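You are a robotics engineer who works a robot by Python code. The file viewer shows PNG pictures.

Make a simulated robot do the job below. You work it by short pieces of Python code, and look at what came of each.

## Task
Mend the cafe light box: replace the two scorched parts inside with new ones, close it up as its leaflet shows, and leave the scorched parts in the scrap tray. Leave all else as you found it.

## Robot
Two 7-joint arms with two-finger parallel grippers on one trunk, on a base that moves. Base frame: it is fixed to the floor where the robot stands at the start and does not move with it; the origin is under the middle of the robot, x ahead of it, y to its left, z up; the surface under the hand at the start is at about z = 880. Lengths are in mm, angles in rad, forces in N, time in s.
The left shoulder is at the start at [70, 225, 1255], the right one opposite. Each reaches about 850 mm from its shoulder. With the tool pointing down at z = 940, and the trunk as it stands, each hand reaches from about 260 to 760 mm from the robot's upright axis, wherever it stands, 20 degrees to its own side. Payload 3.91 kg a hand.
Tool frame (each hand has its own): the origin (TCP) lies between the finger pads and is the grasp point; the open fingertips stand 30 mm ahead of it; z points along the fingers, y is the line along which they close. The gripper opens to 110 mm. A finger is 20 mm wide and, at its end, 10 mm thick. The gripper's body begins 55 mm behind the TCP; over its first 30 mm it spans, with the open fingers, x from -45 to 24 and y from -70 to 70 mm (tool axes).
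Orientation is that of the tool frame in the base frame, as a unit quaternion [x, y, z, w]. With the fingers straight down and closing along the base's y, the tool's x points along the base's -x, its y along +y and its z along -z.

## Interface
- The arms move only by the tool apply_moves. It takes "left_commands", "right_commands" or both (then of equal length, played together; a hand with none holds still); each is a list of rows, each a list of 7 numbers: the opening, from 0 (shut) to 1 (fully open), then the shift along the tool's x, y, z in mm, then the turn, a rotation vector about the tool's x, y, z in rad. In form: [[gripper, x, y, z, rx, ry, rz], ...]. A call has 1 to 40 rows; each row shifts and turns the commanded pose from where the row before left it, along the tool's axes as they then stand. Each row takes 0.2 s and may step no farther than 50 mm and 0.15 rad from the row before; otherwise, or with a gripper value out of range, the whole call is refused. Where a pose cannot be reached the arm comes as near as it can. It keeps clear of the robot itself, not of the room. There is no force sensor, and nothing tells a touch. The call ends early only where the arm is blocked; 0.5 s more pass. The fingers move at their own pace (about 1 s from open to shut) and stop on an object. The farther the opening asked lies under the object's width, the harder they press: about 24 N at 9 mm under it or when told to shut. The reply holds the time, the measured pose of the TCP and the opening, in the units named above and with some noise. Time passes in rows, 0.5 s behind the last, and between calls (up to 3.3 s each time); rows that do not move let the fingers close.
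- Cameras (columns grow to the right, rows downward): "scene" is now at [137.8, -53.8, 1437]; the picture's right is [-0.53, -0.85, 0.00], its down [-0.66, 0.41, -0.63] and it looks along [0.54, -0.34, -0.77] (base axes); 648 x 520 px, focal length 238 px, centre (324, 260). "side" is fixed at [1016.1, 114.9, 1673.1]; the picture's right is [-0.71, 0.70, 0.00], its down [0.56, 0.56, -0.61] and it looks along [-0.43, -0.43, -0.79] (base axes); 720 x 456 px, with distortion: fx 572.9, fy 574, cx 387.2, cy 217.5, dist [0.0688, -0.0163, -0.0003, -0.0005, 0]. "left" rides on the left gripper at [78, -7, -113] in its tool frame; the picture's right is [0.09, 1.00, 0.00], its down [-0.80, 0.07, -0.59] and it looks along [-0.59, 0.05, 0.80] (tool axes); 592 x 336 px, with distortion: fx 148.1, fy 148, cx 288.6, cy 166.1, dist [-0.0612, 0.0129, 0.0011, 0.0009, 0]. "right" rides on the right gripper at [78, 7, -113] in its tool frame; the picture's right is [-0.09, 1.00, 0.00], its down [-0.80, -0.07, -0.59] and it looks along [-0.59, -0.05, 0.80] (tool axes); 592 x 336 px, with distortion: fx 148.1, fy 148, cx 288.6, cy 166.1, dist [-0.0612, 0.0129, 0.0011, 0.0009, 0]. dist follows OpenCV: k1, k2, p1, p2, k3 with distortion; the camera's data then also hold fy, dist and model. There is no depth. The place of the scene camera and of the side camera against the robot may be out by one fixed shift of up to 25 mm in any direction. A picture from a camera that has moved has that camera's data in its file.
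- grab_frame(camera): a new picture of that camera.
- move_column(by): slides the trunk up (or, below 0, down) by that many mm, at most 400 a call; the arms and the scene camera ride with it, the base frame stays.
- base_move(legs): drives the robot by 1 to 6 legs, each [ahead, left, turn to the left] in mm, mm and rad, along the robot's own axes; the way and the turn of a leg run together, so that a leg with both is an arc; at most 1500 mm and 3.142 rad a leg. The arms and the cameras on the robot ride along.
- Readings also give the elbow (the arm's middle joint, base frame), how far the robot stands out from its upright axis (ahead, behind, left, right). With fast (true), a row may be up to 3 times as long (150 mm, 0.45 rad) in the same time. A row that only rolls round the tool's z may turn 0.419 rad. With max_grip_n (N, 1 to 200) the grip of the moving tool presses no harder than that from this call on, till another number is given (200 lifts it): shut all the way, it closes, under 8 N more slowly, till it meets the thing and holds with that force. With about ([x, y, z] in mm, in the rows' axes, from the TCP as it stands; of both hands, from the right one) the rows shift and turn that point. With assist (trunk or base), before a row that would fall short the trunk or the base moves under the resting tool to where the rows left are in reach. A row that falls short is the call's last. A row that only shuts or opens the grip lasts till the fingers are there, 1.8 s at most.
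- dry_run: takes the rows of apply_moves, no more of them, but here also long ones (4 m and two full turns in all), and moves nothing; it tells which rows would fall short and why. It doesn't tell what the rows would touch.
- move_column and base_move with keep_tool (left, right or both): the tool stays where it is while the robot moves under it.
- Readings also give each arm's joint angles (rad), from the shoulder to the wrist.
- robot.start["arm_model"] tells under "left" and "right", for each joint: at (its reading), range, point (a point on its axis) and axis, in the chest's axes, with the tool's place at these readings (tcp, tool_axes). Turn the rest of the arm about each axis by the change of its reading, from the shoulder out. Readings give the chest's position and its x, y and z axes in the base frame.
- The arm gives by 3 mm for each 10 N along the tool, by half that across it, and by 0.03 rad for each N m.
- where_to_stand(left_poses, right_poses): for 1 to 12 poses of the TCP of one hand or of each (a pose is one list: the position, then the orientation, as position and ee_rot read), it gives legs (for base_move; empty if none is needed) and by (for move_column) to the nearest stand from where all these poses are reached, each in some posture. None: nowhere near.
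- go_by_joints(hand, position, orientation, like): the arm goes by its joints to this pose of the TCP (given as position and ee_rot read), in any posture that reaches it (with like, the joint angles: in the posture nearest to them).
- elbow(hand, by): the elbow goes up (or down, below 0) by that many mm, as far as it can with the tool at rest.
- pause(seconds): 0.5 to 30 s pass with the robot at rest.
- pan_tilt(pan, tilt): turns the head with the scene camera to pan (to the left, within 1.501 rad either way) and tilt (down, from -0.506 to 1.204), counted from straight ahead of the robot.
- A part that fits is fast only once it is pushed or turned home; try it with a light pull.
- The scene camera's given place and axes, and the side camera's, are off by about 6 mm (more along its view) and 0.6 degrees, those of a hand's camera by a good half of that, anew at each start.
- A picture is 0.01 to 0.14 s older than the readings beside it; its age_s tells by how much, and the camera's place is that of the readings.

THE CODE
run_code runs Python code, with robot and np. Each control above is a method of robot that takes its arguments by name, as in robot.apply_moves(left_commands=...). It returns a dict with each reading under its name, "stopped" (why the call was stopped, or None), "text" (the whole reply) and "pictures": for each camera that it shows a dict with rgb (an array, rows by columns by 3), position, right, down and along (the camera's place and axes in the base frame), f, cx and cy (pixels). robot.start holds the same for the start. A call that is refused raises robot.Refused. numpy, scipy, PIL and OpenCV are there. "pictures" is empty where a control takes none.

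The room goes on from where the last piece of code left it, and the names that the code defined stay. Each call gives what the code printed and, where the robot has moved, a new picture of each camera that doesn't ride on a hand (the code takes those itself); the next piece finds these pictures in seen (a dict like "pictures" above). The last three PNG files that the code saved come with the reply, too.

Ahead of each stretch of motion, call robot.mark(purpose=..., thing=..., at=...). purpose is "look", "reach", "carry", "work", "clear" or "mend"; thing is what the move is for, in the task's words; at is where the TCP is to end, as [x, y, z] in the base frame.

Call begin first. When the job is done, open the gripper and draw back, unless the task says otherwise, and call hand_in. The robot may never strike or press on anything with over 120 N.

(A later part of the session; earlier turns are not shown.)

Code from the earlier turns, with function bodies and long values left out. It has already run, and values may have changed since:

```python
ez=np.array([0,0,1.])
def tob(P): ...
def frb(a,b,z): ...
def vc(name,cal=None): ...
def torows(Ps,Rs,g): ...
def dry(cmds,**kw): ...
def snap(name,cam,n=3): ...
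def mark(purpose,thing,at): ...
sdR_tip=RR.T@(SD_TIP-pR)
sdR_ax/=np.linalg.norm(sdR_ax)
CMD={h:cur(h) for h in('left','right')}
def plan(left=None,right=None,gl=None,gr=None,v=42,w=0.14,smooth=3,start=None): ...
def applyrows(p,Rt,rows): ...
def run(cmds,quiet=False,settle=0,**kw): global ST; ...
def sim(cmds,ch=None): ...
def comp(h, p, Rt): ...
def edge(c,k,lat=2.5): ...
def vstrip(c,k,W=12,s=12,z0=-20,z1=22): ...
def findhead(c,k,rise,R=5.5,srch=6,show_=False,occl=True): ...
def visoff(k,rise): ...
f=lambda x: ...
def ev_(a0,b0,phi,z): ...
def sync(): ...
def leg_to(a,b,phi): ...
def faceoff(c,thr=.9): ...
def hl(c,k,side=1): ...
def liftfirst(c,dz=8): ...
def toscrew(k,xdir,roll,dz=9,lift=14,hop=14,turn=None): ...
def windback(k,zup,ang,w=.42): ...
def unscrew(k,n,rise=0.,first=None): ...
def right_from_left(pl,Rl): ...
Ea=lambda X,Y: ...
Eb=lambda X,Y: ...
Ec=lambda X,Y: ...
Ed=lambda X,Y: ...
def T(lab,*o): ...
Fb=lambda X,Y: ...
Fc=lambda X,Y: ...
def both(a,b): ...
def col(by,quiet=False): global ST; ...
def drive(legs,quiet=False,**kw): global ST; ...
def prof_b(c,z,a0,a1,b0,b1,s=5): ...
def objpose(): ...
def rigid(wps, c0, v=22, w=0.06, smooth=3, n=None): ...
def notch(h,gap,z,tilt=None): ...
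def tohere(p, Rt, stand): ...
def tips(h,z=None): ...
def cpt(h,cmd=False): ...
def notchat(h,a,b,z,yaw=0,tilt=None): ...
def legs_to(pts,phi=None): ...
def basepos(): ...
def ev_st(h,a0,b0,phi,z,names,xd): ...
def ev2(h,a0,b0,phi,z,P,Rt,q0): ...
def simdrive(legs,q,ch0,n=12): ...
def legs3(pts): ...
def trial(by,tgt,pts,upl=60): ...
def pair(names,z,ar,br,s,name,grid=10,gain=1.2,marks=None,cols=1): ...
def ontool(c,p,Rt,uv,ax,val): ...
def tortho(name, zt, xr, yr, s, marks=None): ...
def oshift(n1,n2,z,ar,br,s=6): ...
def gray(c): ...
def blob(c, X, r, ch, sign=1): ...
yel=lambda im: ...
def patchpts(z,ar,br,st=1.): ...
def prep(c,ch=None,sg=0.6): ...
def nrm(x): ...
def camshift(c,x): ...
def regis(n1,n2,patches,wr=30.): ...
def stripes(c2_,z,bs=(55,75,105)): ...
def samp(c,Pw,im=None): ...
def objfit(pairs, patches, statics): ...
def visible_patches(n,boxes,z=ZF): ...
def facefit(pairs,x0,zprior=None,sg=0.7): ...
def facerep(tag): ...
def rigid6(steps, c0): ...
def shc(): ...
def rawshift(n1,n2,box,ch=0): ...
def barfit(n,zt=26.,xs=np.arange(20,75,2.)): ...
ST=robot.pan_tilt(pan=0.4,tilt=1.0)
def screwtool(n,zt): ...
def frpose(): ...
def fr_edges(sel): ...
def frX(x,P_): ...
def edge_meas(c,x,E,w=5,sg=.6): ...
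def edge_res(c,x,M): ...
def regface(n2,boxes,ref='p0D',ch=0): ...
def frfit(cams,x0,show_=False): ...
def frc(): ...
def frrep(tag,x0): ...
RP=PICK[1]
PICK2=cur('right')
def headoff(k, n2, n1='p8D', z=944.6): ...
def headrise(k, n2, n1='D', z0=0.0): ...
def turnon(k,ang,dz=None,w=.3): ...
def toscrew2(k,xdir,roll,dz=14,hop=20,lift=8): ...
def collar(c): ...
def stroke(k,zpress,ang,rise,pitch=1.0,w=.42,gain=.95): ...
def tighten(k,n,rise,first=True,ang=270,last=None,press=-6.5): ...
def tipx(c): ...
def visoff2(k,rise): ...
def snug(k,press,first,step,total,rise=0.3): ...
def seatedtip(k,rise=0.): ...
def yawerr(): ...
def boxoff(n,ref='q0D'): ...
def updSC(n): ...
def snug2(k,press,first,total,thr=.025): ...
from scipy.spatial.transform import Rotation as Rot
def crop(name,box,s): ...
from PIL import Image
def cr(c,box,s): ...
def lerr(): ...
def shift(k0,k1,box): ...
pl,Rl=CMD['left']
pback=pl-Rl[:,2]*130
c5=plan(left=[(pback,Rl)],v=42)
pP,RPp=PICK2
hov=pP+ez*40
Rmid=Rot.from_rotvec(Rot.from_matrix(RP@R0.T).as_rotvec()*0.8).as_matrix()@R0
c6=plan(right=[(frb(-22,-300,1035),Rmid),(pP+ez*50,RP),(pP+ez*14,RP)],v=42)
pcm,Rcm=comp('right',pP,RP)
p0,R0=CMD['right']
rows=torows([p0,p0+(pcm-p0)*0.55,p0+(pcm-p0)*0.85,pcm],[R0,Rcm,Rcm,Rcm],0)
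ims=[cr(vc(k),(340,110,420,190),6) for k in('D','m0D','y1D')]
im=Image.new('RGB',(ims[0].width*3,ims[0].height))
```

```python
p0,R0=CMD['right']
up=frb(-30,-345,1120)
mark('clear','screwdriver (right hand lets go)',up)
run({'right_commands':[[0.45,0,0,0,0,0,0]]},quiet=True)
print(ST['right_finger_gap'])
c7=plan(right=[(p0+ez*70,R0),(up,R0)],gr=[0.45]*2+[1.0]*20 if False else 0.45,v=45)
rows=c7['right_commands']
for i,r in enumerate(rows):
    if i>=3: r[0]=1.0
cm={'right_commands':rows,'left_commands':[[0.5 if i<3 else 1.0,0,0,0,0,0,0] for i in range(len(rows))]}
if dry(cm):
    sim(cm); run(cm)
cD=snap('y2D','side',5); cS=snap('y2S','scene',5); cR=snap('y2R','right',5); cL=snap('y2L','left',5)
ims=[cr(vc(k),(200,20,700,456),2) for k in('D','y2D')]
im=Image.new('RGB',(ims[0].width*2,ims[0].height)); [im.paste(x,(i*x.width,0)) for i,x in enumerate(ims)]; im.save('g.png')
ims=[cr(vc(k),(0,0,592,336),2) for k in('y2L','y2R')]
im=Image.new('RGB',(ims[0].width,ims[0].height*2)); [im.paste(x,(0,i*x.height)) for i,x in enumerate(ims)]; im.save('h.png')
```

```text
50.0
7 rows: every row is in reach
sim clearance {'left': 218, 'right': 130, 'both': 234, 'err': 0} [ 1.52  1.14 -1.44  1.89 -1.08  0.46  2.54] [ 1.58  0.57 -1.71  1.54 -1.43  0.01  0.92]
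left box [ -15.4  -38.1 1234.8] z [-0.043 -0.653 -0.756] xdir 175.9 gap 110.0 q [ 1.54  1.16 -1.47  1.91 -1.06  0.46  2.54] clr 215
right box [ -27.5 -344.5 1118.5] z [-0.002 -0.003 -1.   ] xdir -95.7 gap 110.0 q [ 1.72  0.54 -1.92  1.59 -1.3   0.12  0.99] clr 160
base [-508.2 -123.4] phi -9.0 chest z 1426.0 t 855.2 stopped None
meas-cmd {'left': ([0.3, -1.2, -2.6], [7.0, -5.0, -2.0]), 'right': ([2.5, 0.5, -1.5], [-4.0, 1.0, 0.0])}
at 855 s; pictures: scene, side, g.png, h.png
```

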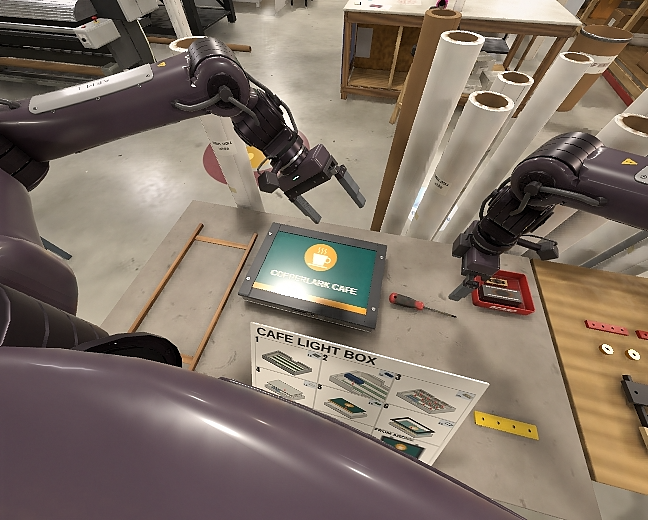

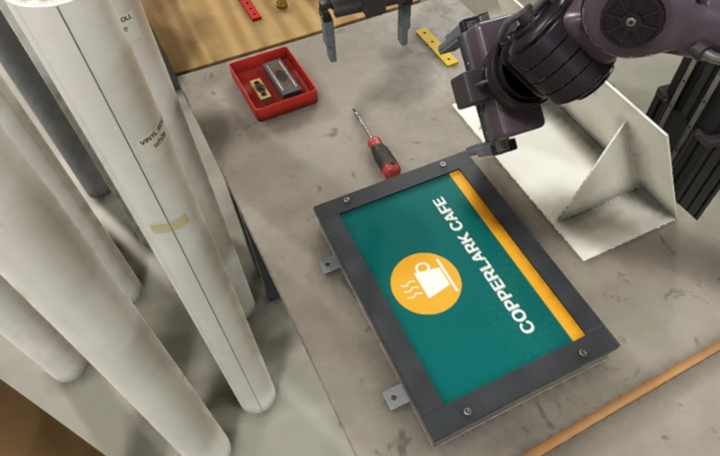

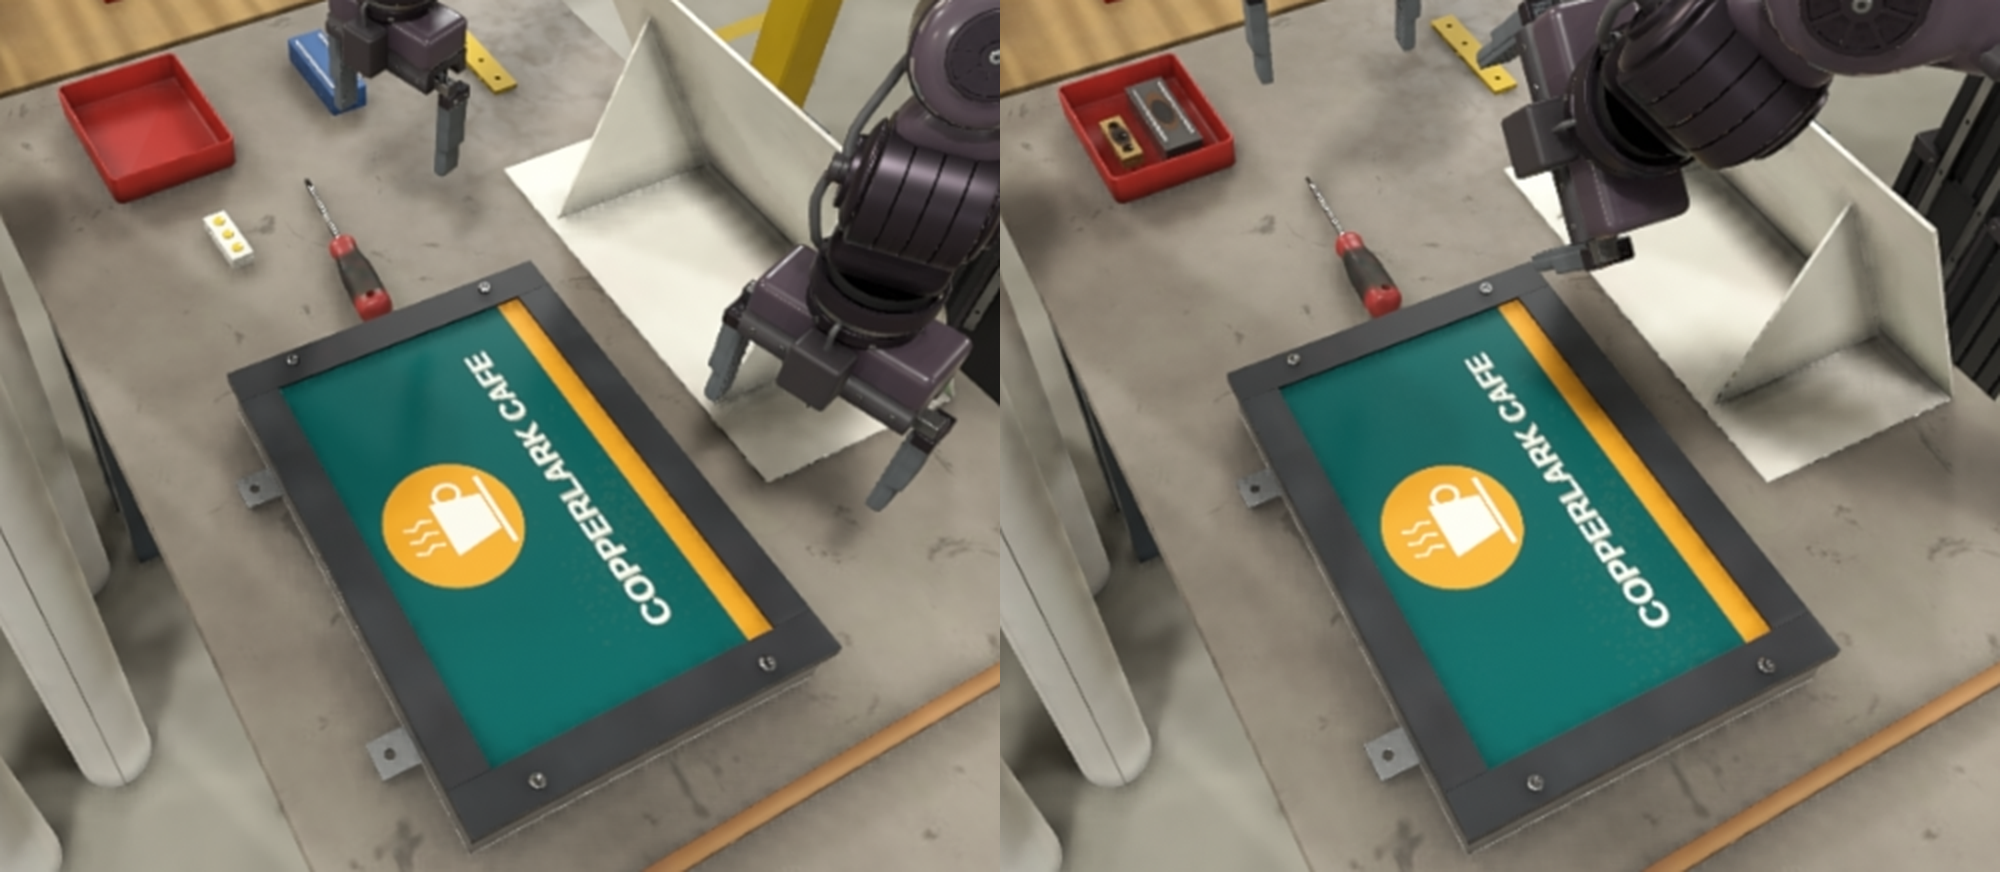

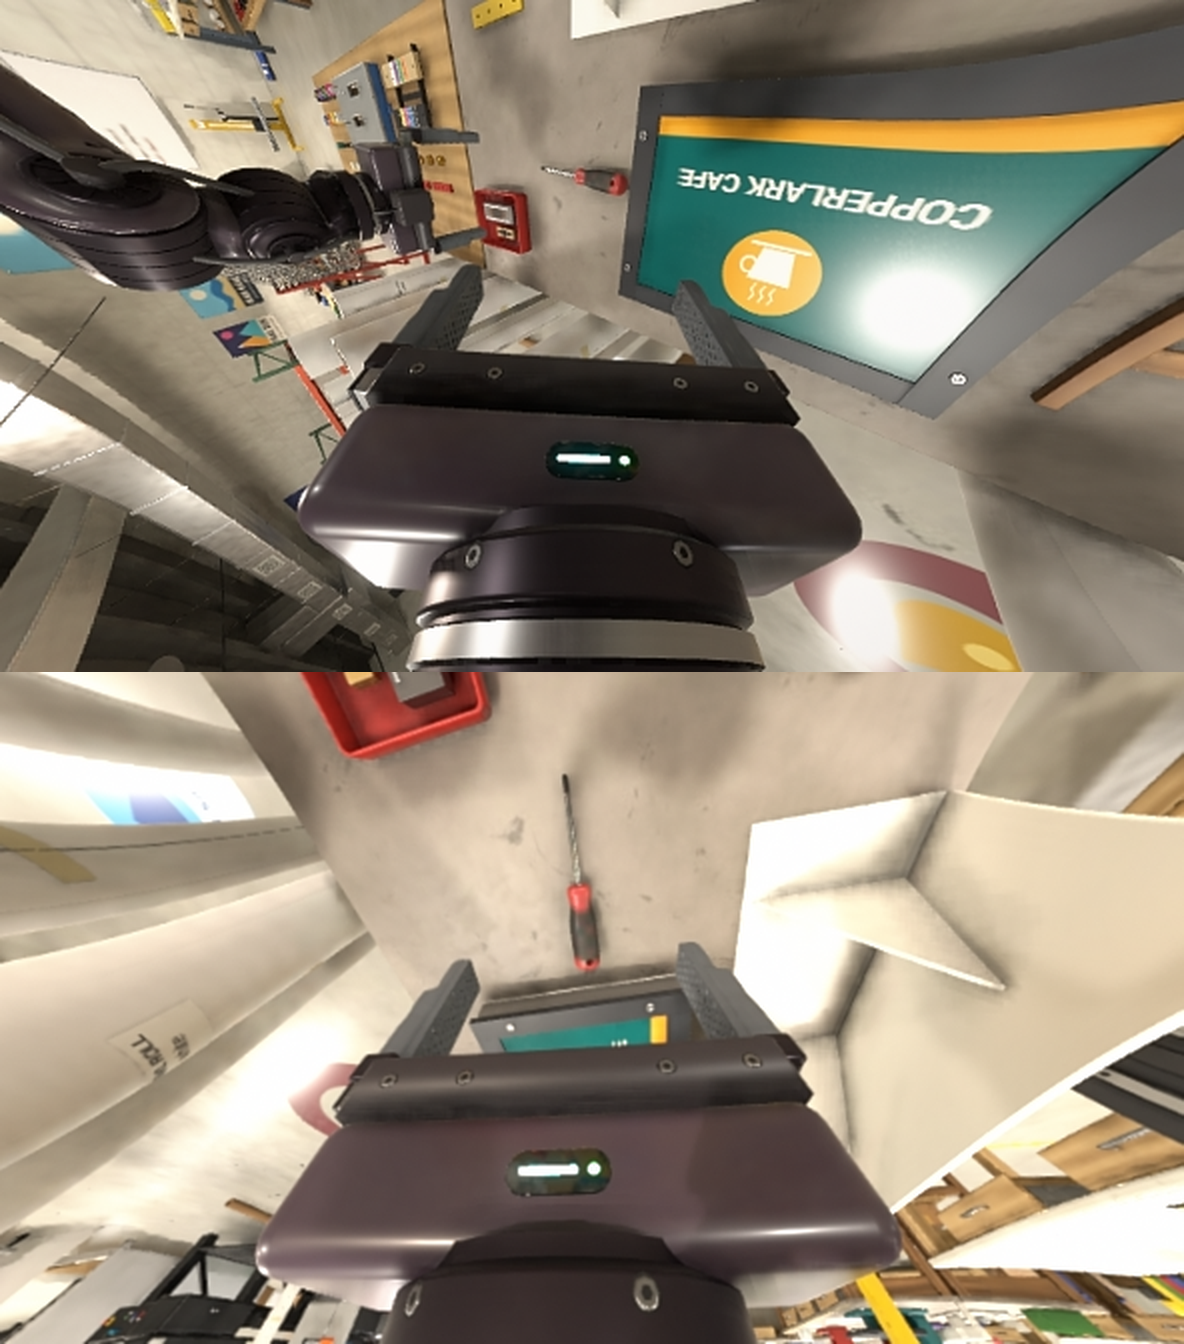

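```python
pts=[(443,164),(346,200),(583,352),(468,411)]
im=Image.new('RGB',(4*360,2*360))
for j,k in enumerate(('D','y2D')):
    for i,(x,y) in enumerate(pts):
        im.paste(cr(vc(k),(x-15,y-15,x+15,y+15),12),(i*360,j*360))
im.save('g.png')
cr(vc('y2S'),(240,310,500,470),5).save('h.png')
cr(vc('y2D'),(220,35,330,130),8).save('i.png')
for nm,b in (('tray',(225,85,262,125)),('yellow',(430,40,460,68)),('stand',(540,200,620,262)),('box',(380,250,480,330)),('rack',(560,400,640,450))):
    try: print(nm,shift('D','y2D',b))
    except Exception as ex: print(nm,'n/a')
```

```text
tray [0.51 0.2 ]
yellow n/a
stand [-0.59  0.12]
box [-0.68  0.68]
rack [-0.02  0.01]
at 855 s; pictures: g.png, h.png, i.png
```

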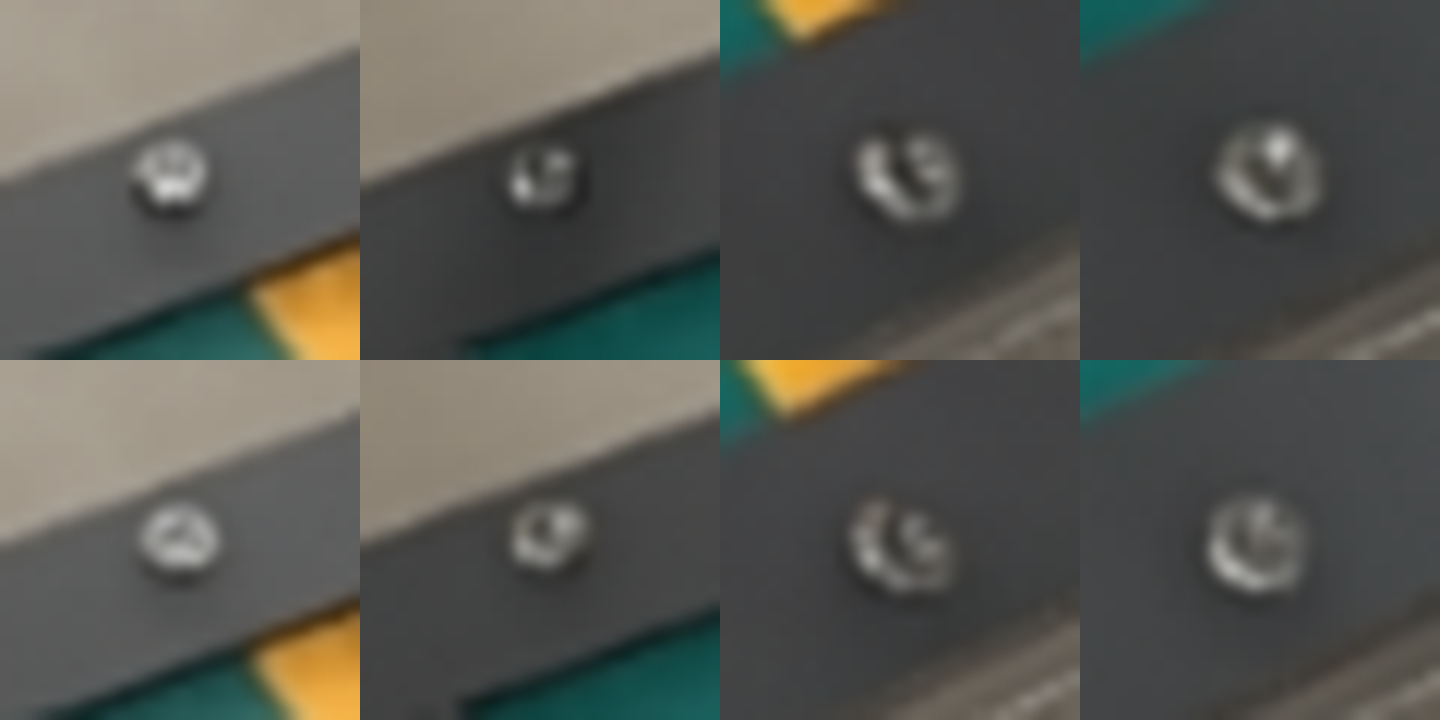

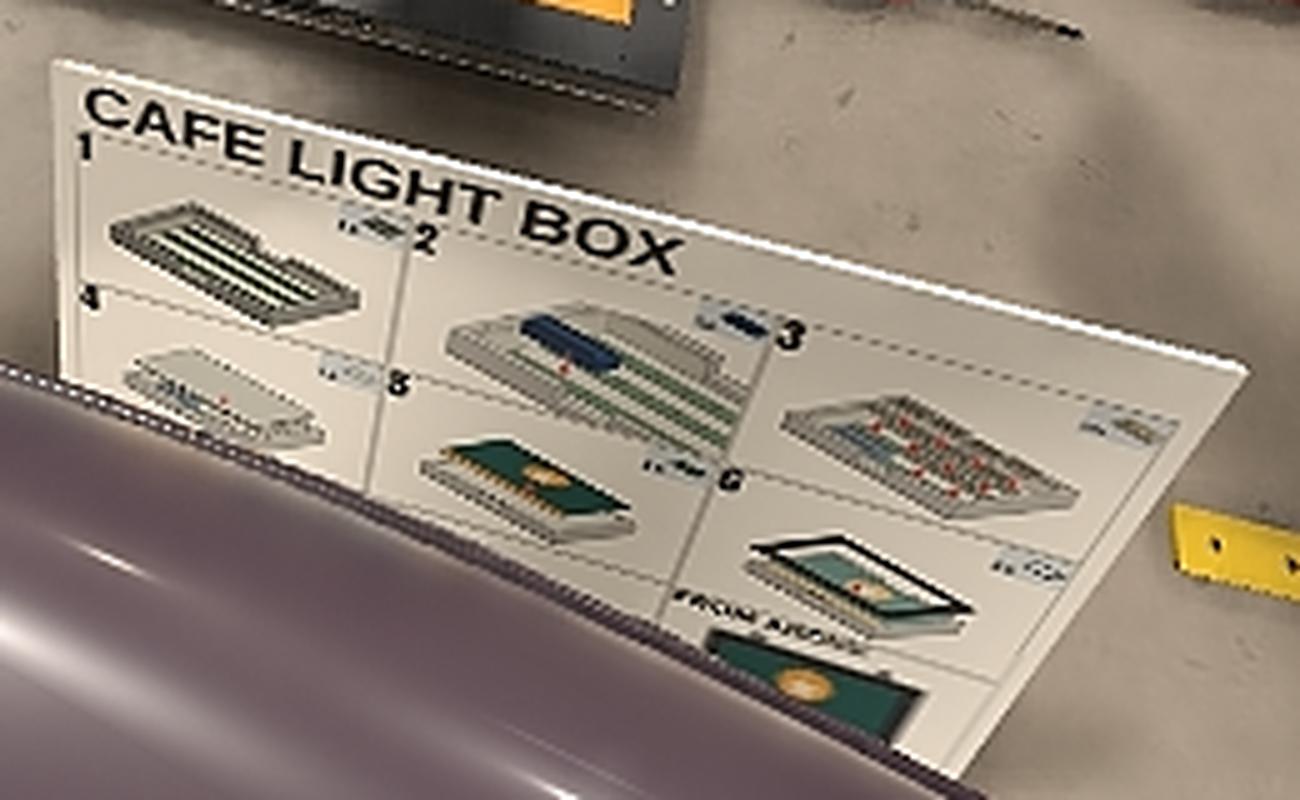

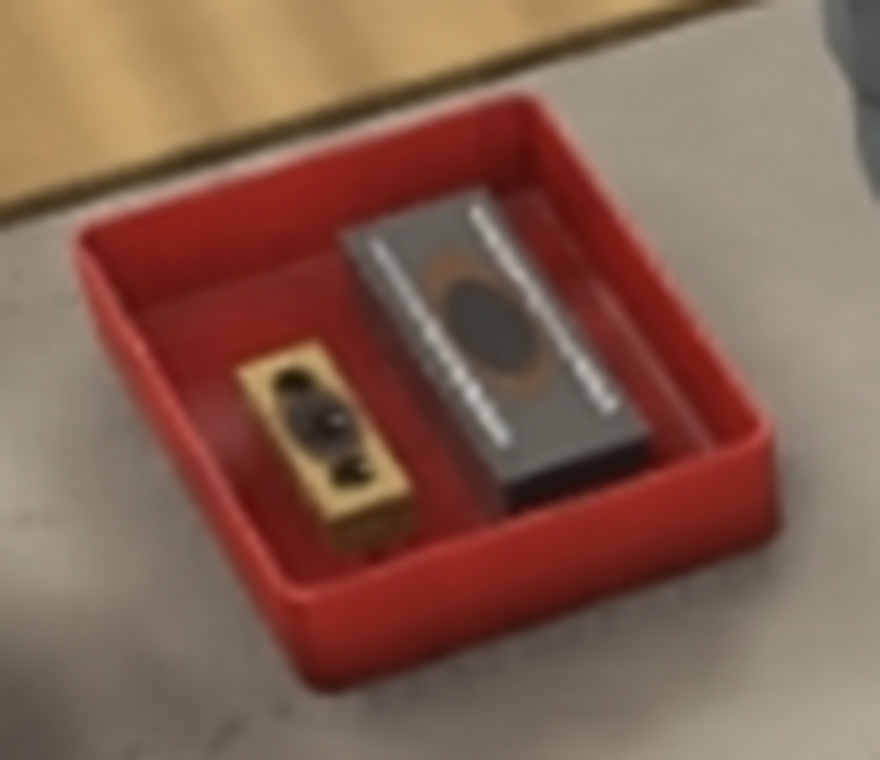

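Request:
hand_in()

```text
Handed in.
```

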